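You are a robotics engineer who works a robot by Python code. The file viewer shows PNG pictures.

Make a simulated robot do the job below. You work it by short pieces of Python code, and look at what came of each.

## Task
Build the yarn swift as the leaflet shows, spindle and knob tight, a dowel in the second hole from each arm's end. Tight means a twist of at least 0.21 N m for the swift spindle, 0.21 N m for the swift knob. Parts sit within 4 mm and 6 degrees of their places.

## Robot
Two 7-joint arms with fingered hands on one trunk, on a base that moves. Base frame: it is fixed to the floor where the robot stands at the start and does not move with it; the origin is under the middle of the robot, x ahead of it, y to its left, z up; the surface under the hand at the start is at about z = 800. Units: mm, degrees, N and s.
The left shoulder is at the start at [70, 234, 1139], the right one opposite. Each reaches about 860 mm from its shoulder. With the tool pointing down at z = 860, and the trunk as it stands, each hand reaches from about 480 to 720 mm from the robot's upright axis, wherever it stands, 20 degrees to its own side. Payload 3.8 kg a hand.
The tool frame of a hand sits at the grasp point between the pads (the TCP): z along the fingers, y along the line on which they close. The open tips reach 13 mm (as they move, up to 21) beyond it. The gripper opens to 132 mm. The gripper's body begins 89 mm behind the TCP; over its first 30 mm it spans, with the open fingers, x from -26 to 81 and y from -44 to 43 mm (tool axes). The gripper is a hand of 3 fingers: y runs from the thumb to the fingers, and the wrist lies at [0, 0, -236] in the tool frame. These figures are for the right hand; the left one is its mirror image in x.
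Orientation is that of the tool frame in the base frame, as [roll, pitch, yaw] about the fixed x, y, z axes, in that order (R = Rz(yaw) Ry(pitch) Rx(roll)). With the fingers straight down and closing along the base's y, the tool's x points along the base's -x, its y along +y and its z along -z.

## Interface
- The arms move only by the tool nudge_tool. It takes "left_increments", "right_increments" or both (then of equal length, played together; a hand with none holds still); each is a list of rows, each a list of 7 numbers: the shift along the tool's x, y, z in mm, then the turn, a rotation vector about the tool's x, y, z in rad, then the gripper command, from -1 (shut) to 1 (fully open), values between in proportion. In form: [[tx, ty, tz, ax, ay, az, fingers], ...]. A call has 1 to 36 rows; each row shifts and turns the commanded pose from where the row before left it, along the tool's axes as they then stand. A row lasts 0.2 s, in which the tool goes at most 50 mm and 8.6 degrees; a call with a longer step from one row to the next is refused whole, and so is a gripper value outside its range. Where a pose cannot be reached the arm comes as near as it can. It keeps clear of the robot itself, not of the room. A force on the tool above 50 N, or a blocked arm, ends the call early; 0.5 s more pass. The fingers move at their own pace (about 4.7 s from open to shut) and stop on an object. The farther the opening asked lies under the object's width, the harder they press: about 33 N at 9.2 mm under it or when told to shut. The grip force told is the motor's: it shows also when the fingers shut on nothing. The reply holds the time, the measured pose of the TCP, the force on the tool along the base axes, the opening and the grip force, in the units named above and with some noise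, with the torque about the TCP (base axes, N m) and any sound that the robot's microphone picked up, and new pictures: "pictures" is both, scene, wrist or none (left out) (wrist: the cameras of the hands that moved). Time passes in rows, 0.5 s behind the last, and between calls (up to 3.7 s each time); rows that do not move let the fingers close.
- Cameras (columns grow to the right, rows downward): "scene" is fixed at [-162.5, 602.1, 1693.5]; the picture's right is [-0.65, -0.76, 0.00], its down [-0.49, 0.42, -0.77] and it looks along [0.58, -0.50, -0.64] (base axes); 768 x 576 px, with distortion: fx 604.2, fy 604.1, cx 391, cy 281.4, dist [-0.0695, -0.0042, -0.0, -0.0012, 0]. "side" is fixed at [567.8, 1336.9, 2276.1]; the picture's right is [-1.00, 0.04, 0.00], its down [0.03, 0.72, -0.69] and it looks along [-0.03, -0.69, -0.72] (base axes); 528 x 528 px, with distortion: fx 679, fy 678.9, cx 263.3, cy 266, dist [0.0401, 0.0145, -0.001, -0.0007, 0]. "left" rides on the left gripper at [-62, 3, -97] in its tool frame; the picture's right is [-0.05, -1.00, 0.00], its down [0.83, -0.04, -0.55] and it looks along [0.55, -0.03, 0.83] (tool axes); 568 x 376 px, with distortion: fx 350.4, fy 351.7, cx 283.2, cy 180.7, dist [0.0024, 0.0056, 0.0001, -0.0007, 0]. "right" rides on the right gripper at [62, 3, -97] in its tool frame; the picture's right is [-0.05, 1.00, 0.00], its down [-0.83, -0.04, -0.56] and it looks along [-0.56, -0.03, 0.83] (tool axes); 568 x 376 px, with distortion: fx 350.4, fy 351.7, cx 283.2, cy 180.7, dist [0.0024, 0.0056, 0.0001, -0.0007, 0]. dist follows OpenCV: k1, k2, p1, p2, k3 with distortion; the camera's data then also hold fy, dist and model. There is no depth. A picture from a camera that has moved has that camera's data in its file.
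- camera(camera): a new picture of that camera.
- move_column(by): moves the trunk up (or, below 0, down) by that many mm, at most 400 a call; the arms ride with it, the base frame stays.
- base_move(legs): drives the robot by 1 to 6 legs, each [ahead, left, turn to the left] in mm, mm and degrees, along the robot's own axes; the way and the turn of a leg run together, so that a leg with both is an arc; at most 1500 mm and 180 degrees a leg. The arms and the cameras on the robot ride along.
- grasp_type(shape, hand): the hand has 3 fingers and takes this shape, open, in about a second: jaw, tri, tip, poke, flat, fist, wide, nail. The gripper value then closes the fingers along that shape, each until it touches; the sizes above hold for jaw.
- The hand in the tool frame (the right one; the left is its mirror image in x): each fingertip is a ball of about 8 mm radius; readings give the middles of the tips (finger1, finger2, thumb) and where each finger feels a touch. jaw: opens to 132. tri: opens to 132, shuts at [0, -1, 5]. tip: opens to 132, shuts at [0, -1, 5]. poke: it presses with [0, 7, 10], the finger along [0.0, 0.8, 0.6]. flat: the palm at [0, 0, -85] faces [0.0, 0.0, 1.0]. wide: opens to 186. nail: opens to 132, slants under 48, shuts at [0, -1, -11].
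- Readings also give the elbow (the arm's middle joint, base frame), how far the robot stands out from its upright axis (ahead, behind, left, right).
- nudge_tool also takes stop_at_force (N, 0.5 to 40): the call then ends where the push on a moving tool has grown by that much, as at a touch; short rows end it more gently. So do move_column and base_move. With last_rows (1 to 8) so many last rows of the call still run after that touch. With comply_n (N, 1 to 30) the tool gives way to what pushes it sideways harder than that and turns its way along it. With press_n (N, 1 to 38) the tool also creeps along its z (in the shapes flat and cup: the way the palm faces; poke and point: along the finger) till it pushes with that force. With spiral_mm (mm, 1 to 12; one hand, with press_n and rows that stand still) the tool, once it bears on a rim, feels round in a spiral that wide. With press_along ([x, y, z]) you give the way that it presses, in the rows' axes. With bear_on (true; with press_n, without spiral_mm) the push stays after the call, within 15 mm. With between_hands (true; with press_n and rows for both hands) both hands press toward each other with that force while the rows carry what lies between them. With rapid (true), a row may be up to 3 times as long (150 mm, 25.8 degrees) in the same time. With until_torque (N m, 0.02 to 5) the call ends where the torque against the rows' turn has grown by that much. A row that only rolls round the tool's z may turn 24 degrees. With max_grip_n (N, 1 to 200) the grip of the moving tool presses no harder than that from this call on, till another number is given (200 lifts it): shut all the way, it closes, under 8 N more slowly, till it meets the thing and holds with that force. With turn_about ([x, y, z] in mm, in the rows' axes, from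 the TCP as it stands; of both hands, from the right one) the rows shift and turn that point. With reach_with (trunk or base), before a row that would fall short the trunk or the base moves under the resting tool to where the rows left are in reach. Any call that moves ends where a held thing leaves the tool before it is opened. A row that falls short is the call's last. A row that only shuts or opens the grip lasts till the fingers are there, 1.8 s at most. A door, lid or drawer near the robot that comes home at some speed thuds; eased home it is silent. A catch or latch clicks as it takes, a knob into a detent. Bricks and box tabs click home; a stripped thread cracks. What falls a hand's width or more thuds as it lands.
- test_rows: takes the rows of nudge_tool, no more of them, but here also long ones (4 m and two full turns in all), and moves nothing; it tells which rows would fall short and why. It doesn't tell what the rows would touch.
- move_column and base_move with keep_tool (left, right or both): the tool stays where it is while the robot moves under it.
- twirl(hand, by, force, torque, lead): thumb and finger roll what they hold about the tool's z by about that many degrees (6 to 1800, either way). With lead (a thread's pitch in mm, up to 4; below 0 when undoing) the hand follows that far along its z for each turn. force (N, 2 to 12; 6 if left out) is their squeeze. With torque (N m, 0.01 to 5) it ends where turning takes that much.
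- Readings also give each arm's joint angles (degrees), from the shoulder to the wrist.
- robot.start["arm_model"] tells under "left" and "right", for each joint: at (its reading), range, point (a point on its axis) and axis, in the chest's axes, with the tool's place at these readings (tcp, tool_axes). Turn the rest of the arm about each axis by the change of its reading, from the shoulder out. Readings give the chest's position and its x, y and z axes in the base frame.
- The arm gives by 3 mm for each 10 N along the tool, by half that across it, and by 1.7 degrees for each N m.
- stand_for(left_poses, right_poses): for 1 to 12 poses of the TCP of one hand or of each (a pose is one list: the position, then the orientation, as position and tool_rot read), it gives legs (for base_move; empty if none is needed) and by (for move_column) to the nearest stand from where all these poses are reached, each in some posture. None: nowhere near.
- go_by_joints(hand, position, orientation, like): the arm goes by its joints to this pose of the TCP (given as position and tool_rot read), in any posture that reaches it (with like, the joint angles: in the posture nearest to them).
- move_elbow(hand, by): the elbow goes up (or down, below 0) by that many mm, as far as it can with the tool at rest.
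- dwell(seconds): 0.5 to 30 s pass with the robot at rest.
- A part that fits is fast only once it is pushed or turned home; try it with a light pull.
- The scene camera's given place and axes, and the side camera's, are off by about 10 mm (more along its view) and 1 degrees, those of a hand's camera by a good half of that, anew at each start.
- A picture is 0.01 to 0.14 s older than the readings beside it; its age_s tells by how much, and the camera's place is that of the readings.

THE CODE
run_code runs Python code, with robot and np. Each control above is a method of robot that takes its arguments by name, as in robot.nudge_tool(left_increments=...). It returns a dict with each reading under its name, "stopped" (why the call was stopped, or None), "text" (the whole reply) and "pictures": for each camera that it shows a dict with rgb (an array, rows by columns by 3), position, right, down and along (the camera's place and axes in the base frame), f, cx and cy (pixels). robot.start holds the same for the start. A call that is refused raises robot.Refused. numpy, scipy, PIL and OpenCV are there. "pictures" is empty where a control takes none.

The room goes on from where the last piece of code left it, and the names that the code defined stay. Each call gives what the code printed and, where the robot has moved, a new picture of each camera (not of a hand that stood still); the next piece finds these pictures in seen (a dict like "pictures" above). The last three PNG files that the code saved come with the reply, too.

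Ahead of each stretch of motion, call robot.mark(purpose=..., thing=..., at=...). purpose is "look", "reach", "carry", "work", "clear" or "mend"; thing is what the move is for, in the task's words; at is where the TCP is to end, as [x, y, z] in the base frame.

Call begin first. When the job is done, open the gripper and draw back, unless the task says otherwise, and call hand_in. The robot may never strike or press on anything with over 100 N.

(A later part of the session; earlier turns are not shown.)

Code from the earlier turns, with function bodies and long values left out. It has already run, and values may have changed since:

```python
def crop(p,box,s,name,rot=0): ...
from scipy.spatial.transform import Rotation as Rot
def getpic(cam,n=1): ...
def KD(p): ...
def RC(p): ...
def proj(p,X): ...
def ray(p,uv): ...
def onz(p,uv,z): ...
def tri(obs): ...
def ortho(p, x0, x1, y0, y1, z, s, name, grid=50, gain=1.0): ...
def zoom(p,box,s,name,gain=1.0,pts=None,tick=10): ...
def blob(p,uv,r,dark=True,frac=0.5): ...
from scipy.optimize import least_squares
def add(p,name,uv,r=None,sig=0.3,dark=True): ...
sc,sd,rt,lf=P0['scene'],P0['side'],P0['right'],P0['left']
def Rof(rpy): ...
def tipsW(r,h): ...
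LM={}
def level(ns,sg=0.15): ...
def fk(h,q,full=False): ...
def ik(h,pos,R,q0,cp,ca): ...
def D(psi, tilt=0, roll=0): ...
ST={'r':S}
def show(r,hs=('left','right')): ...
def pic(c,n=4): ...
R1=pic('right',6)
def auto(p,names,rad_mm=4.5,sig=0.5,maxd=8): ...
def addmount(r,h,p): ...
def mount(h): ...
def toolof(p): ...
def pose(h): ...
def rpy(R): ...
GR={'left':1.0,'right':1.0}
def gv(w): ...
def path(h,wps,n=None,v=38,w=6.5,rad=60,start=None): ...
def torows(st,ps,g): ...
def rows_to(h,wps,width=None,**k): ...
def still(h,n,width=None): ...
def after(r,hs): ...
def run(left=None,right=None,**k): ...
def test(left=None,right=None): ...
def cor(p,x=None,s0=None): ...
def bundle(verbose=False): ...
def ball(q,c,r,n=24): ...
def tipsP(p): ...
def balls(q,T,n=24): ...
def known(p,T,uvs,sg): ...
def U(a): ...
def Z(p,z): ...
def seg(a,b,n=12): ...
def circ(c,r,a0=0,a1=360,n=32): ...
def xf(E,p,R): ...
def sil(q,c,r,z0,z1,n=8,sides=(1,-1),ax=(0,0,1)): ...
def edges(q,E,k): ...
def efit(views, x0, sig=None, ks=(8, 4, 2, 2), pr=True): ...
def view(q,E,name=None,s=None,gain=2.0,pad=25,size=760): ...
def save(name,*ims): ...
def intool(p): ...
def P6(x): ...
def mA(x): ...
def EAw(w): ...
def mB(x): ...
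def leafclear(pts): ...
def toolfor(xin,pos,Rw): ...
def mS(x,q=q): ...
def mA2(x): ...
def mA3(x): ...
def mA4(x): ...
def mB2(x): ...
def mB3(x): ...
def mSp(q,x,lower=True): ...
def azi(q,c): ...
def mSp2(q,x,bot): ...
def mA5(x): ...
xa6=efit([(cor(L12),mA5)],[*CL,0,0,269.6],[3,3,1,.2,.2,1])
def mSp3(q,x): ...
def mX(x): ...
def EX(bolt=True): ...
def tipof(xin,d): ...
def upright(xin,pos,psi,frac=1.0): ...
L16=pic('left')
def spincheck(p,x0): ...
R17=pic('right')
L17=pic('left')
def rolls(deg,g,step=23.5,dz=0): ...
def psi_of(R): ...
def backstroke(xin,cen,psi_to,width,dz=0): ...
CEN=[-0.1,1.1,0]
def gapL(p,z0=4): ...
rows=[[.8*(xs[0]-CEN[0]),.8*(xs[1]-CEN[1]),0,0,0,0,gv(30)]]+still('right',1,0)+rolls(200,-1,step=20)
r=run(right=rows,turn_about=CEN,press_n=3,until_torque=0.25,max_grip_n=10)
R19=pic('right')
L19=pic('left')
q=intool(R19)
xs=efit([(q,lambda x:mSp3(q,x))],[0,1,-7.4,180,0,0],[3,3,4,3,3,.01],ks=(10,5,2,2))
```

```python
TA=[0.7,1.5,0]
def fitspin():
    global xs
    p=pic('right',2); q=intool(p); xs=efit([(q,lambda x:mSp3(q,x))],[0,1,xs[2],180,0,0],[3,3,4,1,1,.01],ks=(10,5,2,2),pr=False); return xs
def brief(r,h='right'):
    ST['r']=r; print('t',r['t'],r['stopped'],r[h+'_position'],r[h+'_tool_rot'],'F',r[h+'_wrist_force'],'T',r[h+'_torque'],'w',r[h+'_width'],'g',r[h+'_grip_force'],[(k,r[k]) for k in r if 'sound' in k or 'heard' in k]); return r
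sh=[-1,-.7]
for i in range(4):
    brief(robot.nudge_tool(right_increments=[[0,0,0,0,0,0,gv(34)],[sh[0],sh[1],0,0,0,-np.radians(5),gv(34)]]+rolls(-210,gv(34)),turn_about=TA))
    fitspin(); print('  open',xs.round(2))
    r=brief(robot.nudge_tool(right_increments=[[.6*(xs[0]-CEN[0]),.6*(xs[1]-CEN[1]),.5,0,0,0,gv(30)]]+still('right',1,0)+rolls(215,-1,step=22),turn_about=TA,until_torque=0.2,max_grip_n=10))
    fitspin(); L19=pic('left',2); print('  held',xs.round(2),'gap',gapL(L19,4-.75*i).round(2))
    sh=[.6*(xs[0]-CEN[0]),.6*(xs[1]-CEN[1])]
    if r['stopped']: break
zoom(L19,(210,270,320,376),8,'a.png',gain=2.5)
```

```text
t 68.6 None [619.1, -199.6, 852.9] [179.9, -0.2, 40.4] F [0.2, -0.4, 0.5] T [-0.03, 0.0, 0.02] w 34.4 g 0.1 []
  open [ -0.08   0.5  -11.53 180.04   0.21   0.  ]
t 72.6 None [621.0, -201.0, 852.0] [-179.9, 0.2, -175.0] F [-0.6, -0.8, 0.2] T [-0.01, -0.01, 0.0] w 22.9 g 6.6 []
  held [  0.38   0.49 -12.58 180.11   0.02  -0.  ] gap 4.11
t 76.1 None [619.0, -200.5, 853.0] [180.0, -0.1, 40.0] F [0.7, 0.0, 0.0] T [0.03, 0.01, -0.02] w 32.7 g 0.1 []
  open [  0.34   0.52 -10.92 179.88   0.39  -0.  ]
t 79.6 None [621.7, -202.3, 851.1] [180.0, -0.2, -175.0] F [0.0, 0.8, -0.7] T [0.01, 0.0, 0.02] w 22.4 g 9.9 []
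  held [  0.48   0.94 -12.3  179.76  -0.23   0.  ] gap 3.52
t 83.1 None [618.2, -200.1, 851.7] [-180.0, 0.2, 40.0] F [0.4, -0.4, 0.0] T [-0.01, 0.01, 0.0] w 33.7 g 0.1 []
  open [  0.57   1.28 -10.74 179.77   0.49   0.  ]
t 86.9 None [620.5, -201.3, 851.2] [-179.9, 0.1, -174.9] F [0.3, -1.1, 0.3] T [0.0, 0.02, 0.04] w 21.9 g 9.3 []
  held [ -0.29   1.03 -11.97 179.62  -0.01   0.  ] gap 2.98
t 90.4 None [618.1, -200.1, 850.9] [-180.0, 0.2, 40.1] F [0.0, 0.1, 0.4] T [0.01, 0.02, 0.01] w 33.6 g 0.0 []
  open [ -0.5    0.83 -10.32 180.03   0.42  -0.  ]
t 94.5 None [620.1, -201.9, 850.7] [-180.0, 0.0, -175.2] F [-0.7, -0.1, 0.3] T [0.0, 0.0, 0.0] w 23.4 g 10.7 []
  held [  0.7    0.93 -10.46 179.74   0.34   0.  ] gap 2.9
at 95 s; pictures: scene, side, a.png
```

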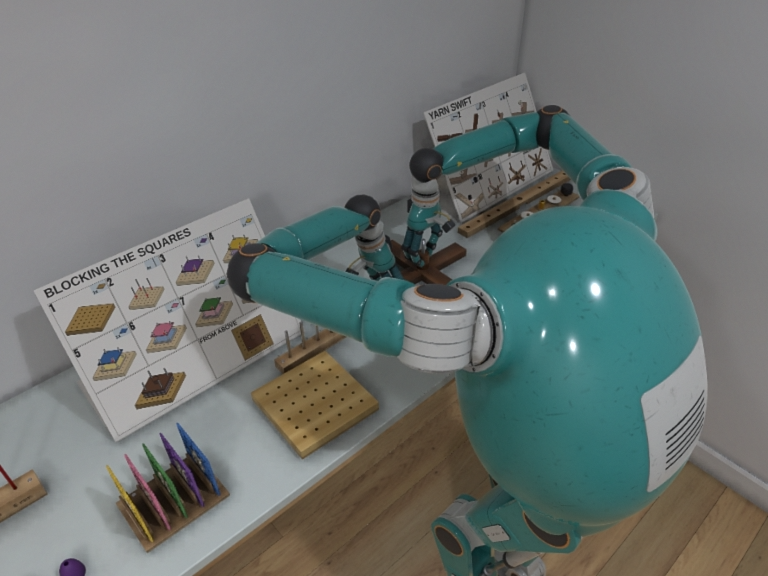

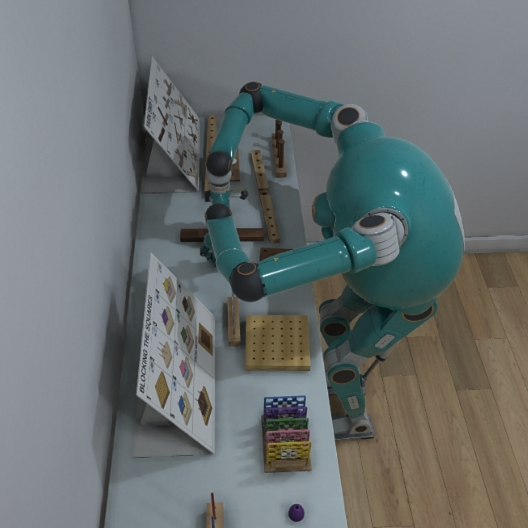

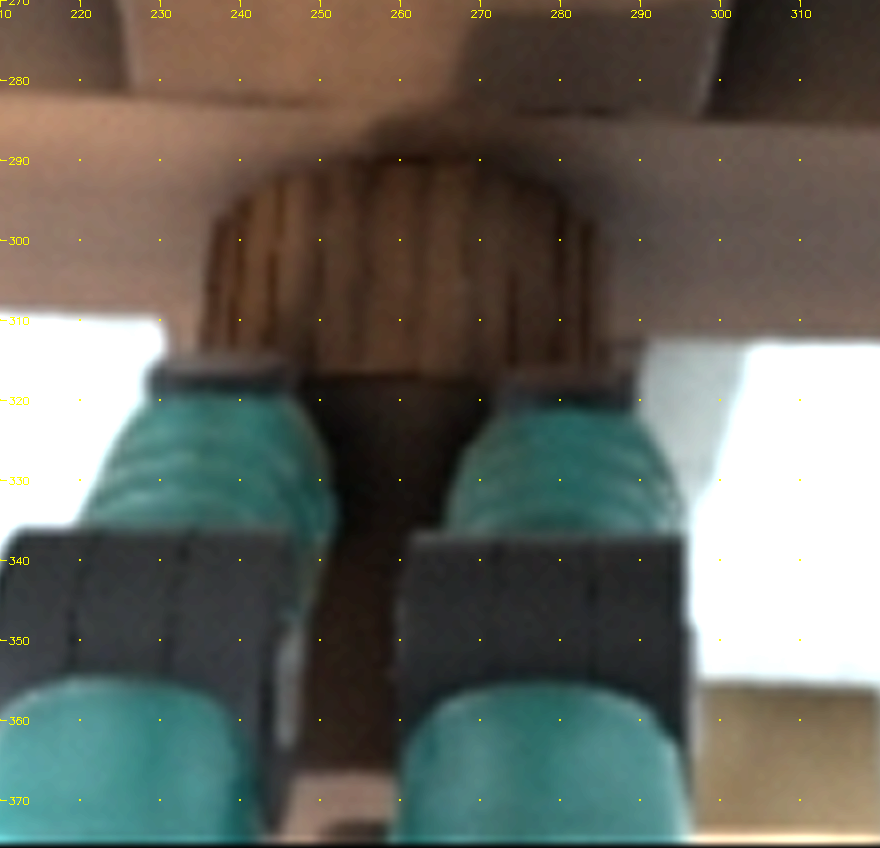

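```python
for i in range(3):
    rows=[[0,0,0,0,0,0,gv(34)],[sh[0],sh[1],0,0,0,-np.radians(5),gv(34)]]+rolls(-210,gv(34))
    if i==0: brief(robot.nudge_tool(left_increments=still('left',1),max_grip_n=200),'left')
    brief(robot.nudge_tool(right_increments=rows,turn_about=TA))
    fitspin(); print('  open',xs.round(2))
    r=brief(robot.nudge_tool(right_increments=[[.6*(xs[0]-CEN[0]),.6*(xs[1]-CEN[1]),.4,0,0,0,gv(30)]]+still('right',1,0)+rolls(215,-1,step=13),turn_about=TA,until_torque=0.18,max_grip_n=12))
    fitspin(); L19=pic('left',2); print('  held',xs.round(2)); brief(r,'left')
    sh=[.6*(xs[0]-CEN[0]),.6*(xs[1]-CEN[1])]
    if r['stopped'] or abs(r['right_torque'][2])>.1: break
print(r['text'])
zoom(L19,(210,270,320,376),8,'a.png',gain=2.5)
```

```text
t 95.0 None [620.7, -87.4, 817.3] [180.0, -15.3, -90.7] F [-0.9, -0.5, -0.4] T [0.0, 0.01, -0.08] w 35.4 g 33.1 []
t 98.3 None [619.3, -200.5, 850.8] [179.8, 0.1, 40.3] F [-0.1, 0.4, -0.2] T [0.02, -0.02, 0.02] w 33.7 g 0.1 []
  open [ -0.39   0.06 -10.45 180.16   0.39  -0.  ]
t 103.9 None [619.2, -201.0, 849.1] [-179.9, -0.3, -175.2] F [0.8, -0.2, -0.4] T [0.0, -0.03, -0.03] w 22.7 g 11.6 []
  held [ -0.44   1.11 -11.65 180.03  -0.44   0.  ]
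t 103.9 None [620.8, -87.4, 817.4] [179.9, -15.5, -90.6] F [-0.7, 0.7, 0.1] T [-0.03, -0.04, -0.15] w 35.3 g 32.7 []
t 107.8 None [618.0, -199.8, 850.6] [180.0, 0.2, 39.9] F [-0.2, 0.3, 0.5] T [-0.02, -0.03, -0.02] w 32.3 g 0.1 []
  open [ -0.18   0.99  -9.67 179.94   0.38  -0.  ]
t 112.5 stopped in row 16 (right hand): the torque grew by the amount asked; the commanded pose is now the measured one [620.4, -200.0, 848.7] [179.9, 0.0, -126.2] F [-0.3, -1.4, 0.4] T [0.02, -0.02, 0.06] w 22.3 g 12.0 []
  held [ -1.3    0.62 -11.   180.02   0.44   0.  ]
t 112.5 stopped in row 16 (right hand): the torque grew by the amount asked; the commanded pose is now the measured one [621.2, -87.0, 817.4] [-179.9, -15.3, -90.8] F [0.3, 1.0, 0.2] T [-0.01, -0.02, -0.09] w 35.4 g 32.9 []
t: 112.5
left_position: [621.2, -87.0, 817.4]
left_tool_rot: [-179.9, -15.3, -90.8]
left_wrist_force: [0.3, 1.0, 0.2]
left_torque: [-0.01, -0.02, -0.09]
left_width: 35.4
left_grip_force: 32.9
left_shape: jaw
left_fingertips: [[-12.2, 25.4, 4.2], [12.2, 25.0, 5.4], [-0.4, -25.8, 4.5]]
left_touch: [[-10.3, 19.6, 3.7], [12.2, 20.2, 5.0], [-0.2, -19.7, 4.0]]
left_joint angles: [96.6, 42.2, -78.7, 101.5, -95.0, 66.7, 79.0]
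left_elbow: [543.4, 260.6, 1089.6]
right_position: [620.4, -200.0, 848.7]
right_tool_rot: [179.9, 0.0, -126.2]
right_wrist_force: [-0.3, -1.4, 0.4]
right_torque: [0.02, -0.02, 0.06]
right_width: 22.3
right_grip_force: 12.0
right_shape: tip
right_fingertips: [[12.0, 17.9, 5.4], [-12.2, 17.9, 5.1], [0.4, -19.7, 3.7]]
right_touch: [[7.4, 13.0, 4.8], [-9.1, 13.0, 5.7], [0.6, -13.0, 3.5]]
right_joint angles: [96.6, 58.4, -76.4, 111.2, -93.0, 82.5, 110.6]
right_elbow: [511.2, -477.8, 1125.2]
right joints allow a turn about the tool's z of: [60.0, -280.0]
trunk travel left (down, up): [-422.0, 60.0]
robot x, y, heading: [166.3, -70.2, 0.1]
stands out: [521.0, 280.0, 389.0, 472.0]
chest position: [191.8, -69.3, 1123.4]
chest axes: [[0.9363, 0.0012, -0.3511], [-0.0013, 1.0, 0.0], [0.3511, 0.0004, 0.9363]]
stopped in row 16 (right hand): the torque grew by the amount asked; the commanded pose is now the measured one
at 112 s; pictures: scene, right, side, a.png
```

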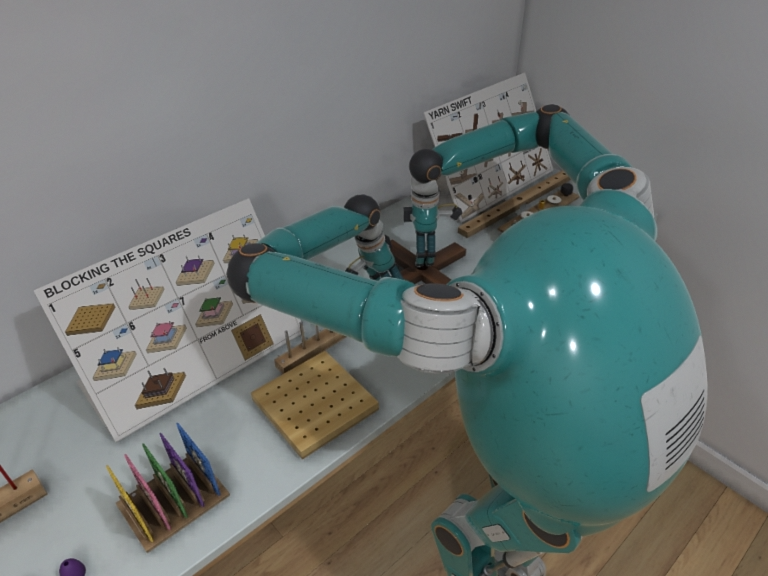

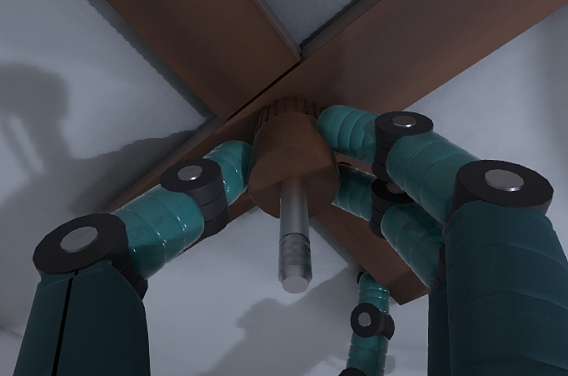

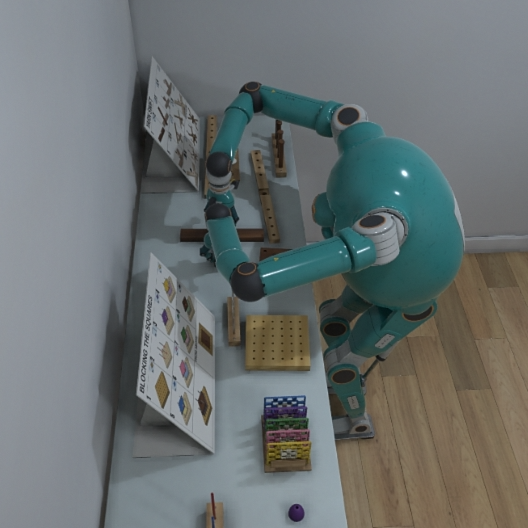

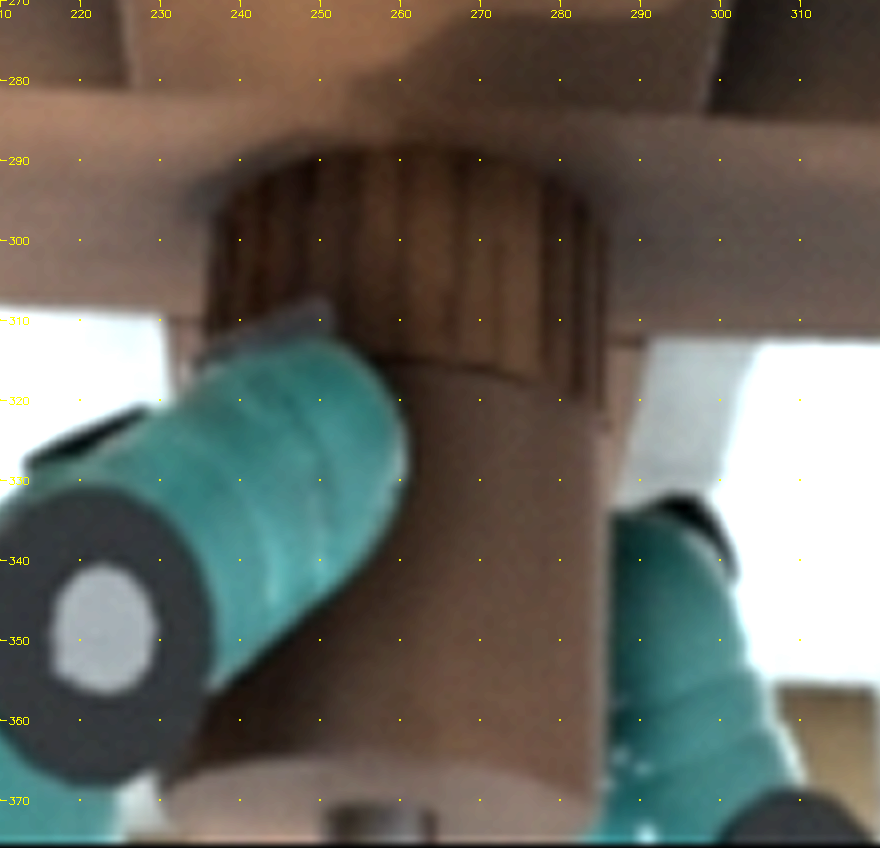

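```python
r=run(right=still('right',2,0)+rolls(45,-1,step=2),turn_about=CEN,until_torque=0.28,max_grip_n=30)
brief(r,'left')
L20=pic('left'); R20=pic('right'); fitspin(); print(xs)
a=zoom(L19,(210,270,320,376),7,None,gain=2.5); b=zoom(L20,(210,270,320,376),7,None,gain=2.5); save('a.png',a,b)
```

```text
t 115.6 stopped: stopped in row 8 (right hand): the torque grew by the amount asked; the commanded pose is now the measured one
right [619.0, -201.0, 848.7] [179.6, 0.1, -135.4] F [-0.2, -1.0, 0.2] T [0.03, 0.01, 0.22] w 22.6 g 30.0
   left_touch : [[-10.8, 19.2, 3.8], [11.9, 19.7, 5.8], [0.1, -20.0, 4.4]]
   right_touch : [[8.9, 13.0, 3.5], [-9.1, 14.0, 5.3], [1.0, -13.3, 3.6]]
   right joints allow a turn about the tool's z of : [50.0, -290.0]
   stopped in row 8 (right hand) : the torque grew by the amount asked; the commanded pose is now the measured one
    right pose [ 619.7 -199.2  848.4] [ 179.57    0.01 -135.42] q [96.1, 58.5, -75.9, 111.3, -93.0, 82.5, 119.7]
t 115.6 stopped in row 8 (right hand): the torque grew by the amount asked; the commanded pose is now the measured one [622.5, -86.9, 817.6] [180.0, -15.4, -91.1] F [0.4, 0.5, -0.1] T [0.03, -0.02, -0.14] w 35.4 g 33.3 []
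[ -1.23197589   1.02046168 -11.63404826 180.43698489   0.42992264   0.        ]
at 116 s; pictures: scene, right, side, a.png
```

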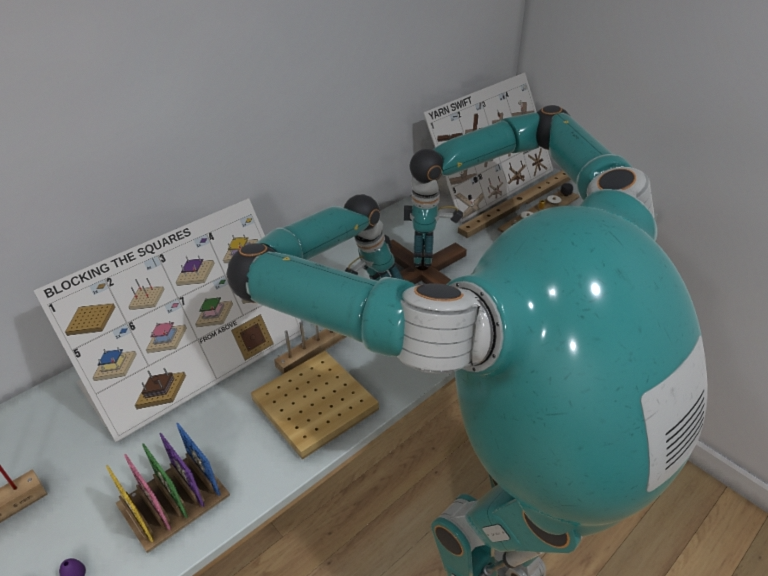

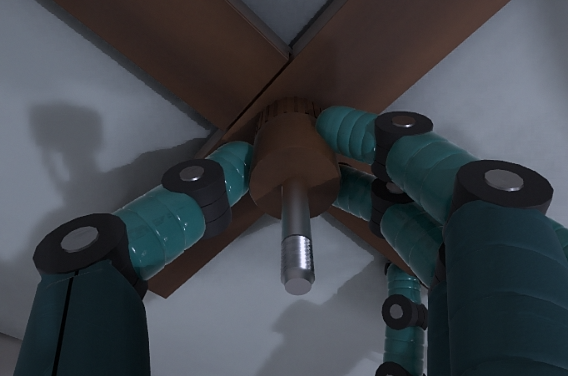

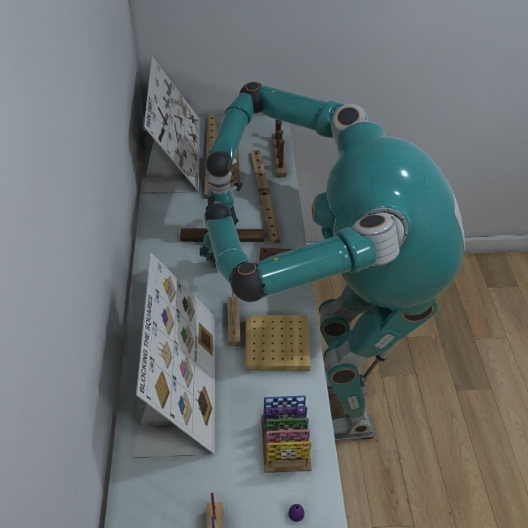

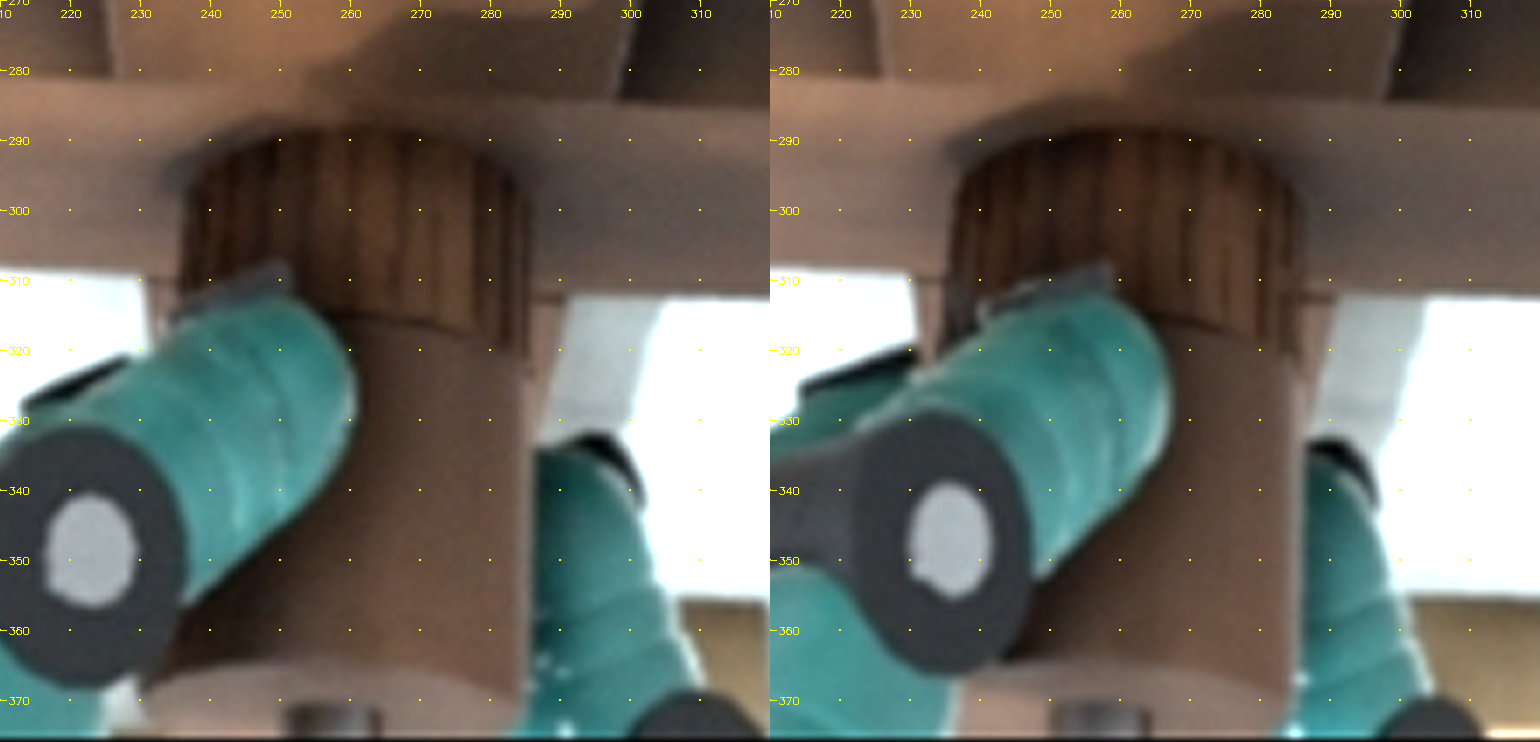

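```python
robot.mark(purpose='clear',thing='swift spindle',at=[620,-200,925])
pa,Ra=pose('right')
rr=still('right',1,36)+rows_to('right',[(Z(pa,930),D(235)),([592,-520,915],D(270)),([587.8,-563.9,872],None)],width=52,rad=25)
if test(right=rr):
    robot.mark(purpose='reach',thing='first washer',at=[587.5,-563.9,824])
    r=run(right=rr)
    R21=pic('right'); L21=pic('left')
    q=cor(R21); W1=np.array([587.5,-563.9,820])
    save('a.png',view(q,np.vstack([circ(W1,18.5),circ(W1,4.5)]),gain=1.5))
```

```text
every row is in reach
right fingertips at the last pose, as now bent (base frame): [[568.0, -577.0, 868.0], [567.0, -553.0, 867.0], [604.0, -565.0, 869.0]]
t 120.4 stopped: None
right [584.4, -564.5, 872.2] [-179.8, 0.0, -90.8] F [0.2, 0.6, 0.2] T [0.0, 0.0, -0.01] w 51.9 g 0.1
   left_touch : [[-10.7, 20.3, 3.7], [12.5, 20.2, 5.4], [0.1, -20.3, 3.5]]
   right joints allow a turn about the tool's z of : [150.0, -180.0]
    right pose [ 584.9 -565.2  873.2] [-179.79    0.07  -90.7 ] q [75.7, 105.4, -71.4, 102.6, -78.3, 70.2, 16.7]
at 120 s; pictures: scene, right, side, a.png
```

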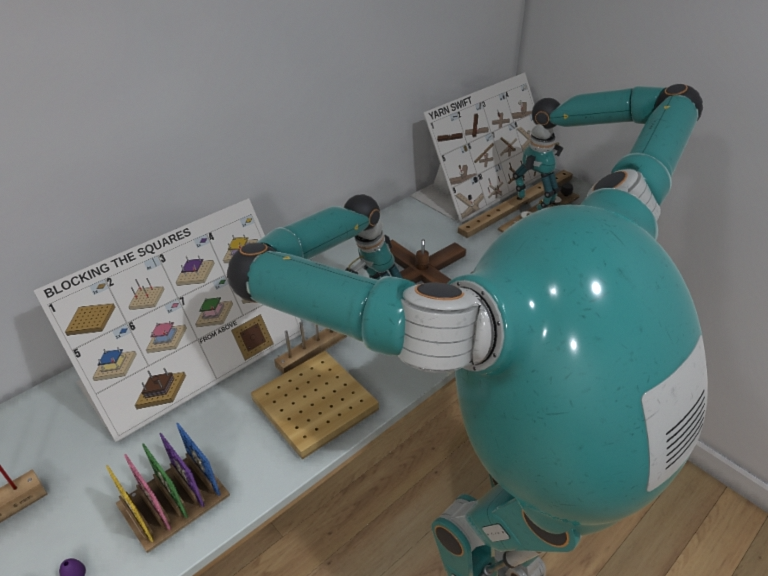

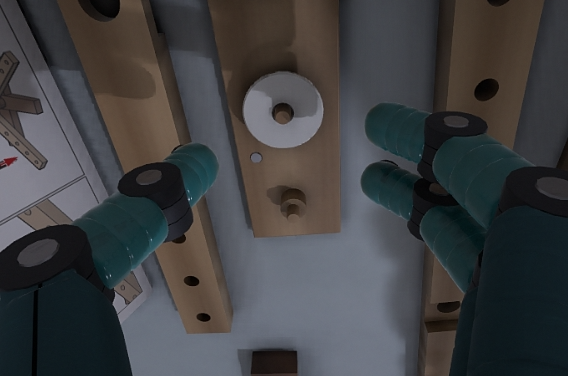

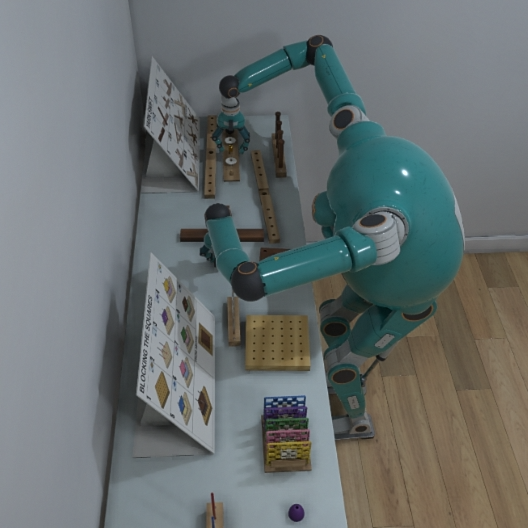

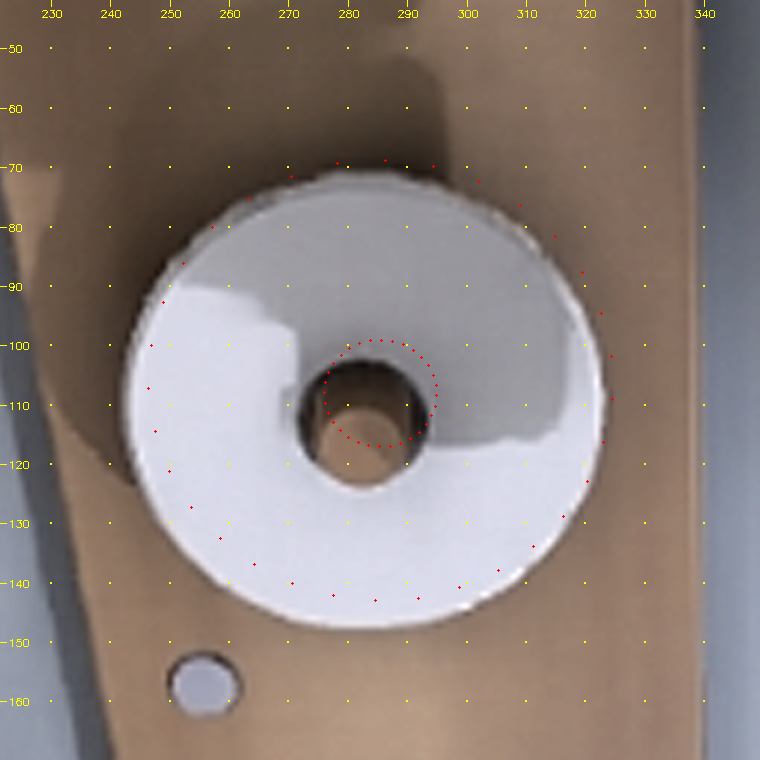

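```python
def anchor(p,names,rad=4.5):
    q=cor(p); uv=[]
    for n in names:
        u=proj(q,LM[n])[0]; d=(LM[n]-q['position'])@q['along']; uv.append(blob(p,u,max(3,rad*q['f']/d*2)))
    X=np.array([LM[n] for n in names]); uv=np.array(uv)
    def mk(x):
        o=dict(q); o['position']=q['position']+x[:3]; Rr=Rot.from_rotvec(np.radians(x[3:])).as_matrix()
        for k in('right','down','along'): o[k]=Rr@q[k]
        return o
    s=least_squares(lambda x:np.r_[((proj(mk(x),X)-uv)/.4).ravel(),x[:3]/1.2,x[3:]/.15],np.zeros(6),loss='soft_l1')
    print('anchor',s.x.round(2),np.abs(proj(mk(s.x),X)-uv).max().round(2)); return mk(s.x),s.x
qa,dx=anchor(R21,['U1','U2','L7'])
def mW(q,c,r,th,hole=True):
    a=azi(q,c); return np.vstack([circ(c,r-.25,a+100,a+260,24),circ(Z(c,c[2]-th),r-.25,a-80,a+80,24)])
qs=[qa,cor(R1),cor(rt),cor(sc)]
xw=efit([(q,(lambda x,q=q,i=i:mW(q,x[:3]+x[5+3*i:8+3*i],x[3],x[4]))) for i,q in enumerate(qs)],[588,-563.5,820,19,2.5]+[0]*12,[3,3,3,2,2]+[.3]*12,ks=(5,3,2,2))
qs2=[cor(R1),cor(rt),cor(sc),cor(sd)]
xw2=efit([(q,(lambda x,q=q,i=i:mW(q,x[:3]+x[5+3*i:8+3*i],x[3],x[4]))) for i,q in enumerate(qs2)],[589.5,-683.8,820,19,2.5]+[0]*12,[3,3,3,2,2]+[.3]*12,ks=(3,2,2))
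save('a.png',view(qa,mW(qa,xw[:3]+xw[5:8],xw[3],xw[4]),gain=1.5,pad=8),view(qs[2],mW(qs[2],xw[:3]+xw[11:14],xw[3],xw[4]),gain=1.3,pad=5))
zoom(R21,(270,175,320,230),12,'b.png',gain=2.5)
```

```text
anchor [-0.51 -0.58 -1.43 -0.05  0.03  0.02] 0.17
fit [ 588.06 -563.91  821.02   19.12    1.42    0.2     0.09    0.22   -0.11   -0.11   -0.07   -0.12   -0.03   -0.11    0.04    0.05   -0.03] +- [0.2  0.18 0.37 0.07 0.33 0.2  0.22 0.26 0.19 0.19 0.29 0.23 0.19 0.27 0.24 0.28 0.26] med px 0.11
fit [ 589.81 -683.78  821.43   18.9     2.09    0.06   -0.09    0.04    0.      0.07   -0.05    0.06    0.08   -0.05   -0.12   -0.06    0.08] +- [0.26 0.31 0.46 0.1  0.39 0.21 0.23 0.29 0.24 0.22 0.26 0.25 0.28 0.25 0.26 0.28 0.26] med px 0.12
at 120 s; pictures: a.png, b.png
```

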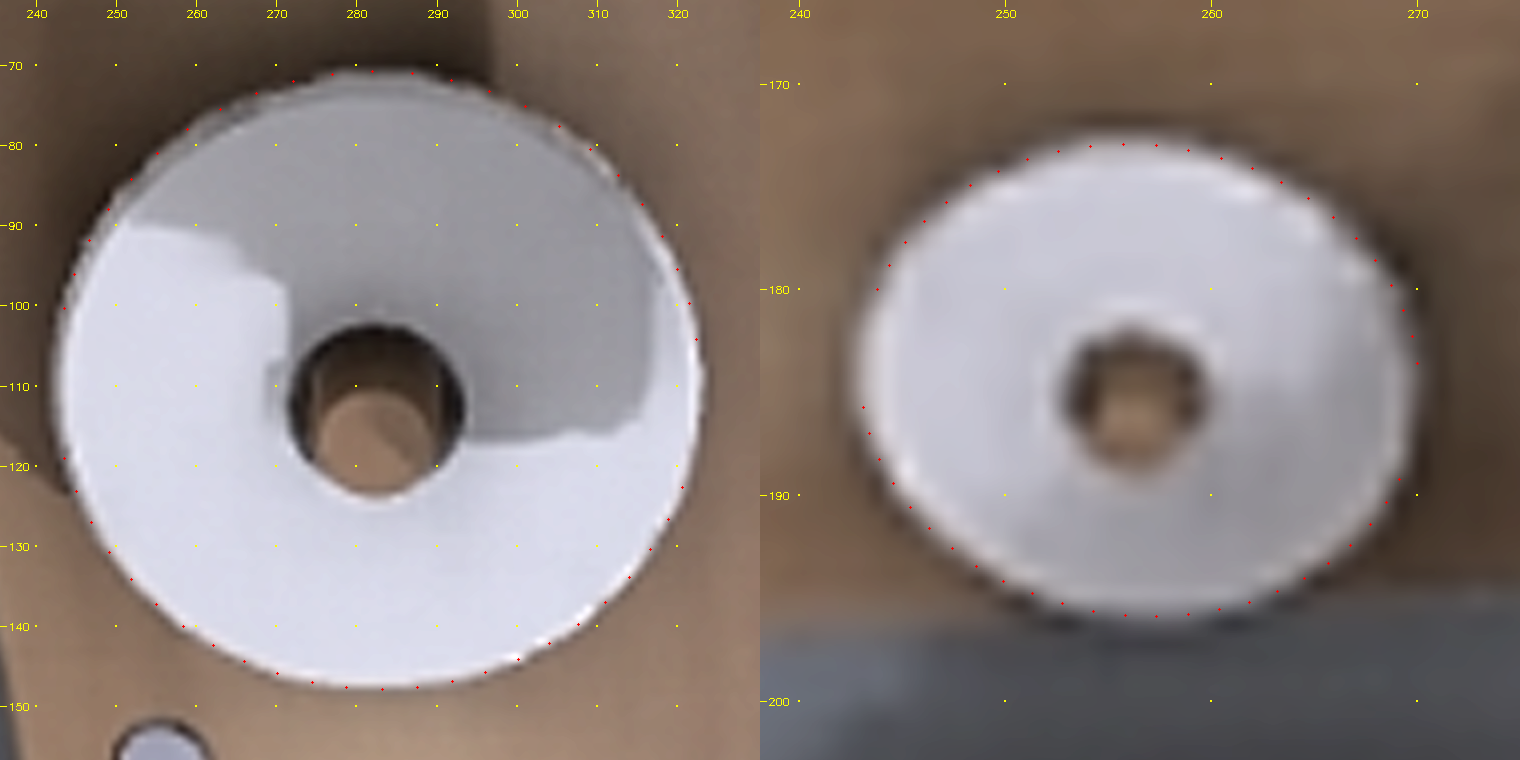

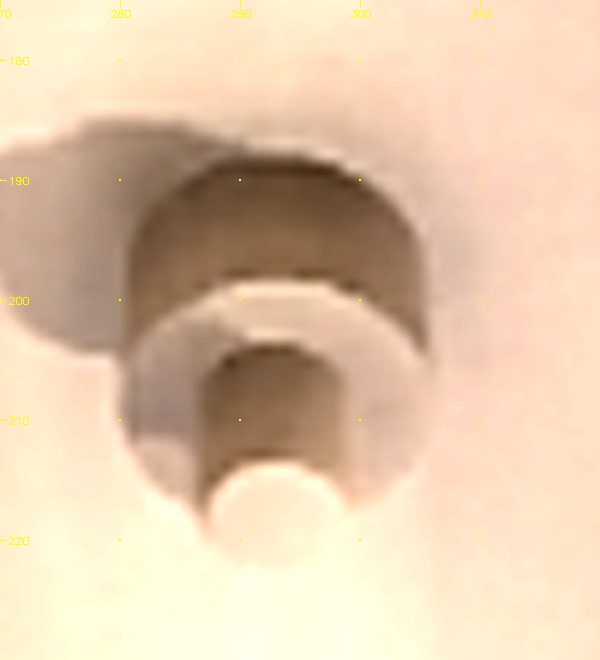

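```python
def anchored_pose(p,dx):
    a,R=toolof(p); c=cor(p)['position']; Rr=Rot.from_rotvec(np.radians(dx[3:])).as_matrix(); return c+dx[:3]+Rr@(a-c),Rr@R
st=anchored_pose(R21,dx); W1=xw[:3]+xw[5:8]
r=run(right=rows_to('right',[([W1[0]+.7,W1[1],850],D(270)),([W1[0]+.7,W1[1],825],None)],start=st,n=6,rad=8,width=48)); print(r['right_fingertips'])
R22=pic('right')
def mW2(q,x,th=2.0,arcs=((100,260),(-80,80))):
    p,R=P6(x); ql=dict(q); ql['position']=R.T@(q['position']-p); a=azi(ql,(0,0))
    return xf(np.vstack([circ((0,0,0 if 90<(a0+a1)/2<270 else -th),18.8,a+a0,a+a1,max(4,int((a1-a0)/6))) for a0,a1 in arcs]),p,R)
q=intool(R22); xw_=efit([(q,lambda x:mW2(q,x))],[0,.7,3.8,180,0,0],[3,3,3,.3,.3,.01])
save('a.png',view(q,mW2(q,xw_),gain=1.5))
```

```text
t 121.9 stopped: None
right [588.4, -564.5, 826.4] [-179.8, 0.0, -89.7] F [0.5, -1.4, 0.1] T [0.0, 0.01, 0.03] w 46.7 g 0.1
   left_touch : [[-11.4, 20.6, 3.7], [11.5, 20.2, 4.6], [-0.1, -19.8, 4.1]]
   right joints allow a turn about the tool's z of : [150.0, -190.0]
    right pose [ 588.4 -564.9  825.8] [-179.85   -0.03  -89.75] q [71.8, 101.3, -73.1, 100.7, -81.3, 64.9, 16.8]
[[11.7, 31.9, 4.9], [-11.9, 30.9, 6.3], [-1.2, -33.5, 4.1]]
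fit [ -0.39  -0.17   4.55 179.92  -0.08   0.  ] +- [0.11 0.04 0.2  0.24 0.25 0.01] med px 0.14
at 122 s; pictures: scene, right, side, a.png
```

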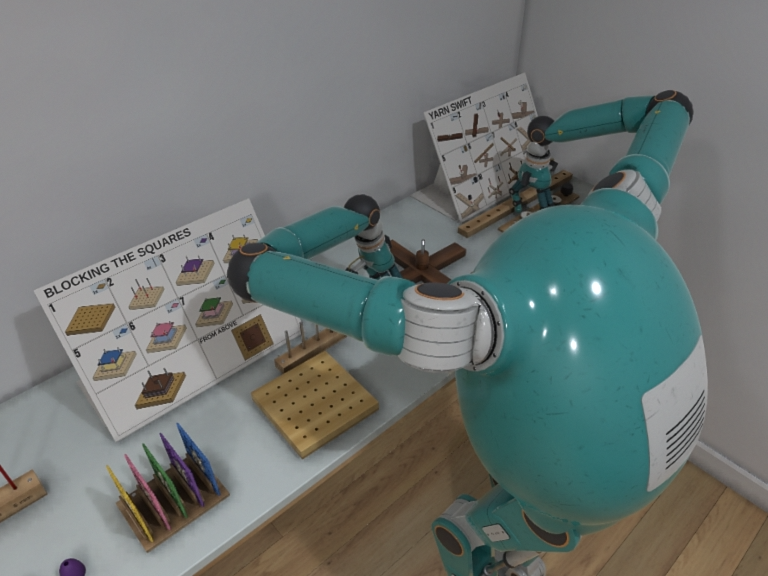

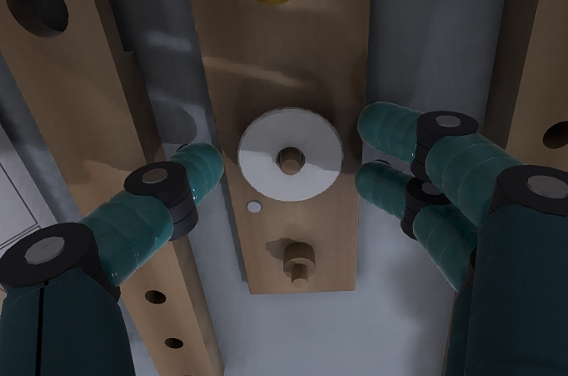

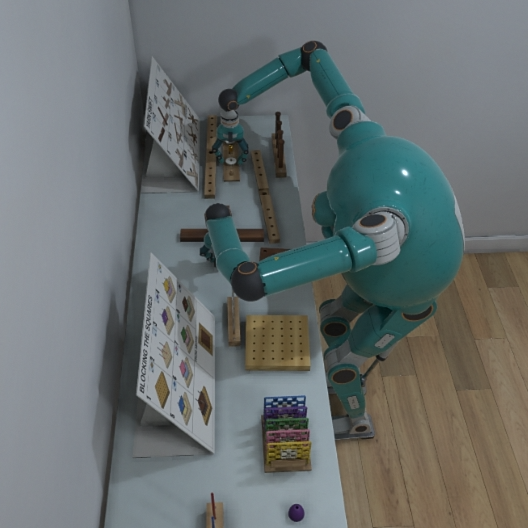

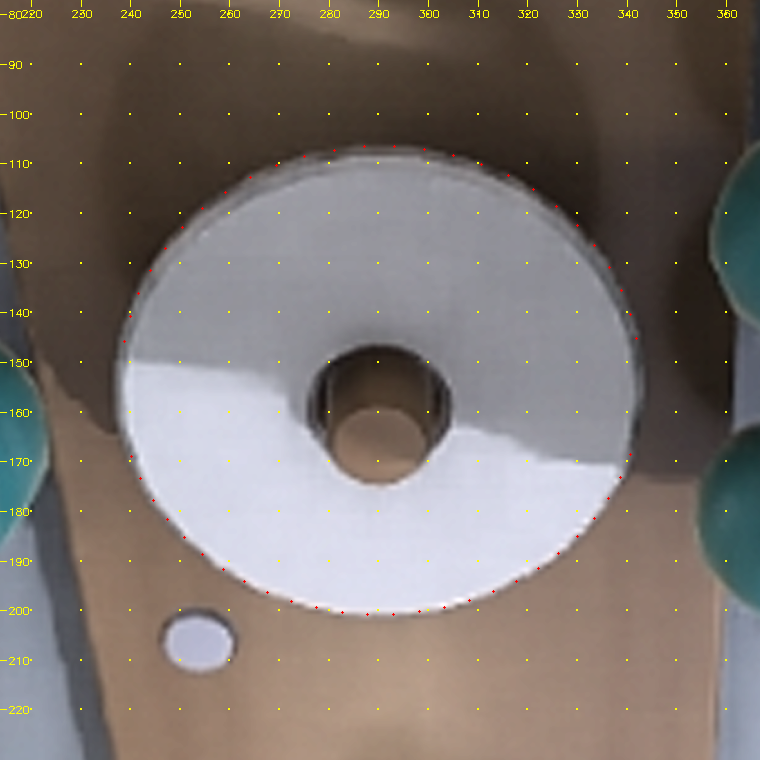

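```python
r=run(right=[[0,-.3,.9,0,0,0,gv(42)]]+still('right',3,0),max_grip_n=6); print(r['right_fingertips'])
if r['right_grip_force']>3 and r['right_width']>28:
    robot.mark(purpose='carry',thing='first washer',at=[620,-200,867])
    pa,Ra=pose('right')
    r=run(right=torows((pa,Ra),[(pa+[0,0,dz],Ra) for dz in(3,9,17,25)],-1))
R23=pic('right'); q=intool(R23)
ARC=((-45,30),(150,225)); 
xw_=efit([(q,lambda x:mW2(q,x,arcs=ARC))],xw_,[3,3,3,3,3,.01])
save('a.png',view(q,mW2(q,xw_,arcs=ARC),gain=1.5))
```

```text
t 123.7 stopped: None
right [588.6, -562.5, 825.2] [-179.8, 0.0, -89.7] F [0.1, 0.2, -0.3] T [-0.01, 0.03, -0.01] w 32.0 g 6.1
   left_mean force : [-0.22, 0.51, 0.57]
   left_touch : [[-11.3, 20.0, 3.9], [11.5, 19.9, 4.8], [0.1, -19.8, 3.8]]
   right_mean force : [0.29, 0.28, 0.12]
   right_touch : [[8.2, 17.5, 5.1], [-8.5, 17.3, 4.7], [0.1, -17.1, 4.4]]
   right joints allow a turn about the tool's z of : [150.0, -190.0]
    right pose [ 588.6 -562.7  823.7] [-179.79   -0.03  -89.68] q [71.8, 101.1, -73.1, 100.7, -81.4, 64.8, 17.0]
[[11.7, 23.1, 4.0], [-12.1, 22.1, 4.9], [0.3, -24.0, 3.4]]
t 124.9 stopped: None
right [589.9, -563.0, 848.9] [-179.8, 0.0, -89.7] F [-0.1, -0.9, -0.1] T [-0.01, 0.02, 0.05] w 32.3 g 5.9
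   left_touch : [[-11.6, 20.1, 4.0], [12.2, 19.8, 5.0], [-0.2, -20.9, 4.5]]
   right_touch : [[7.8, 19.0, 5.2], [-8.2, 17.5, 5.5], [0.0, -17.1, 3.8]]
   right joints allow a turn about the tool's z of : [150.0, -180.0]
    right pose [ 589.5 -563.8  850.8] [-179.81    0.06  -89.71] q [73.3, 103.0, -71.4, 101.4, -79.9, 68.0, 16.4]
fit [ -0.49  -0.7    4.33 176.25  -2.77  -0.  ] +- [0.68 0.14 1.34 0.89 1.67 0.01] med px 0.12
at 125 s; pictures: scene, right, side, a.png
```

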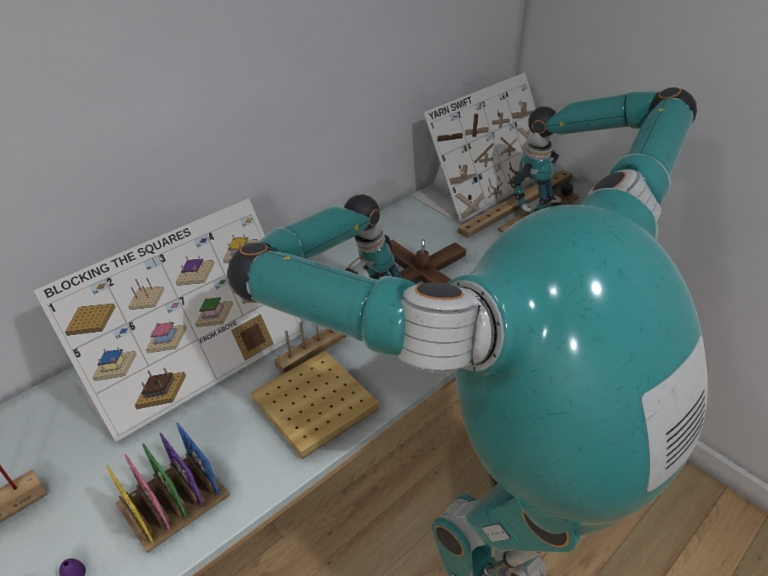

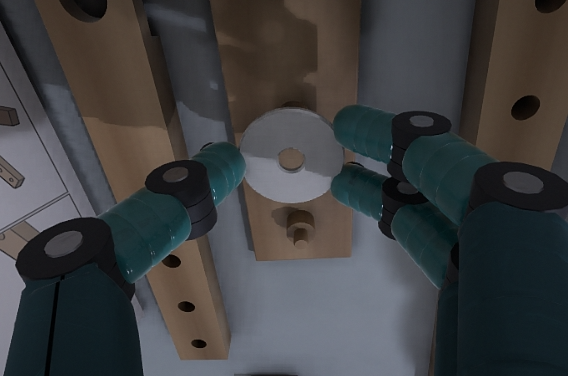

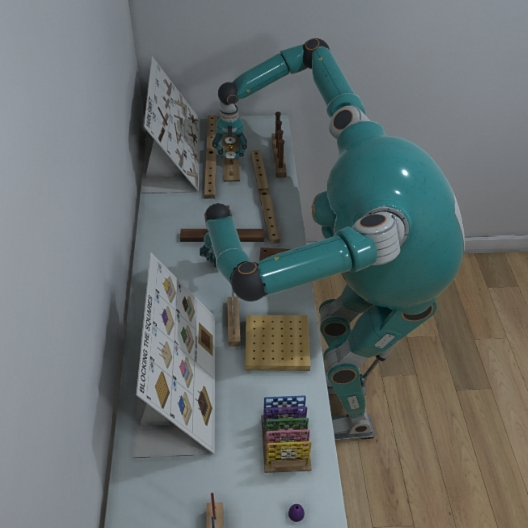

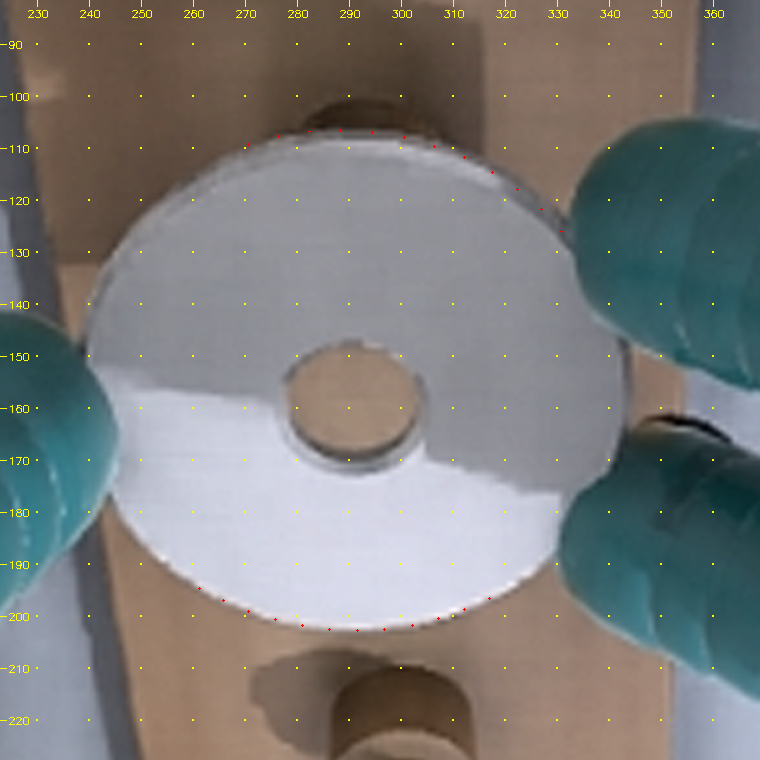

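```python
def mW3(q,x):
    p,R=P6(x); ql=dict(q); ql['position']=R.T@(q['position']-p); a=azi(ql,(0,0))
    return np.vstack([mW2(q,x,arcs=((-45,65),(125,225),(-85,-70))),xf(np.vstack([circ((0,0,-.3),4.7,a-70,a+70,10),circ((0,0,-2),4.7,a+110,a+250,10)]),p,R)])
q=intool(R23); xw_=efit([(q,lambda x:mW3(q,x))],[-.4,0,4.3,180,0,0],[3,3,3,3,3,.01],ks=(3,2,2))
CR=np.array([619.6,-199.6,820])
pa,Ra=pose('right')
r=run(right=rows_to('right',[([596,-500,935],D(270)),([CR[0],CR[1],962],D(270))],rad=50))
R24=pic('right'); q=intool(R24); xw_=efit([(q,lambda x:mW3(q,x))],xw_,[3,3,3,3,3,.01],ks=(3,2,2))
qq=cor(R24)
save('a.png',view(q,mW3(q,xw_),gain=1.5),view(qq,np.vstack([mSp(qq,[*CR[:2],860.3,14.45,39.2])]),gain=2.5))
```

```text
fit [ -0.47  -0.3    4.11 178.07  -2.26   0.  ] +- [0.17 0.05 0.32 0.51 0.48 0.01] med px 0.14
t 128.2 stopped: None
right [620.4, -197.2, 958.6] [179.8, -0.3, -90.3] F [-0.5, 0.6, 0.0] T [-0.01, -0.01, -0.02] w 32.3 g 6.0
   left_touch : [[-11.0, 20.2, 3.9], [12.1, 20.2, 5.4], [0.8, -20.7, 4.3]]
   right_touch : [[7.4, 18.0, 5.0], [-9.2, 16.5, 5.5], [-0.1, -17.3, 4.2]]
   right joints allow a turn about the tool's z of : [100.0, -240.0]
    right pose [ 621.7 -198.5  959.1] [179.76  -0.25 -90.31] q [104.9, 60.5, -68.0, 110.2, -81.6, 93.6, 74.1]
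fit [  0.78   0.01   1.83 179.13   0.08  -0.  ] +- [0.18 0.05 0.34 0.44 0.47 0.01] med px 0.14
at 128 s; pictures: scene, right, side, a.png
```

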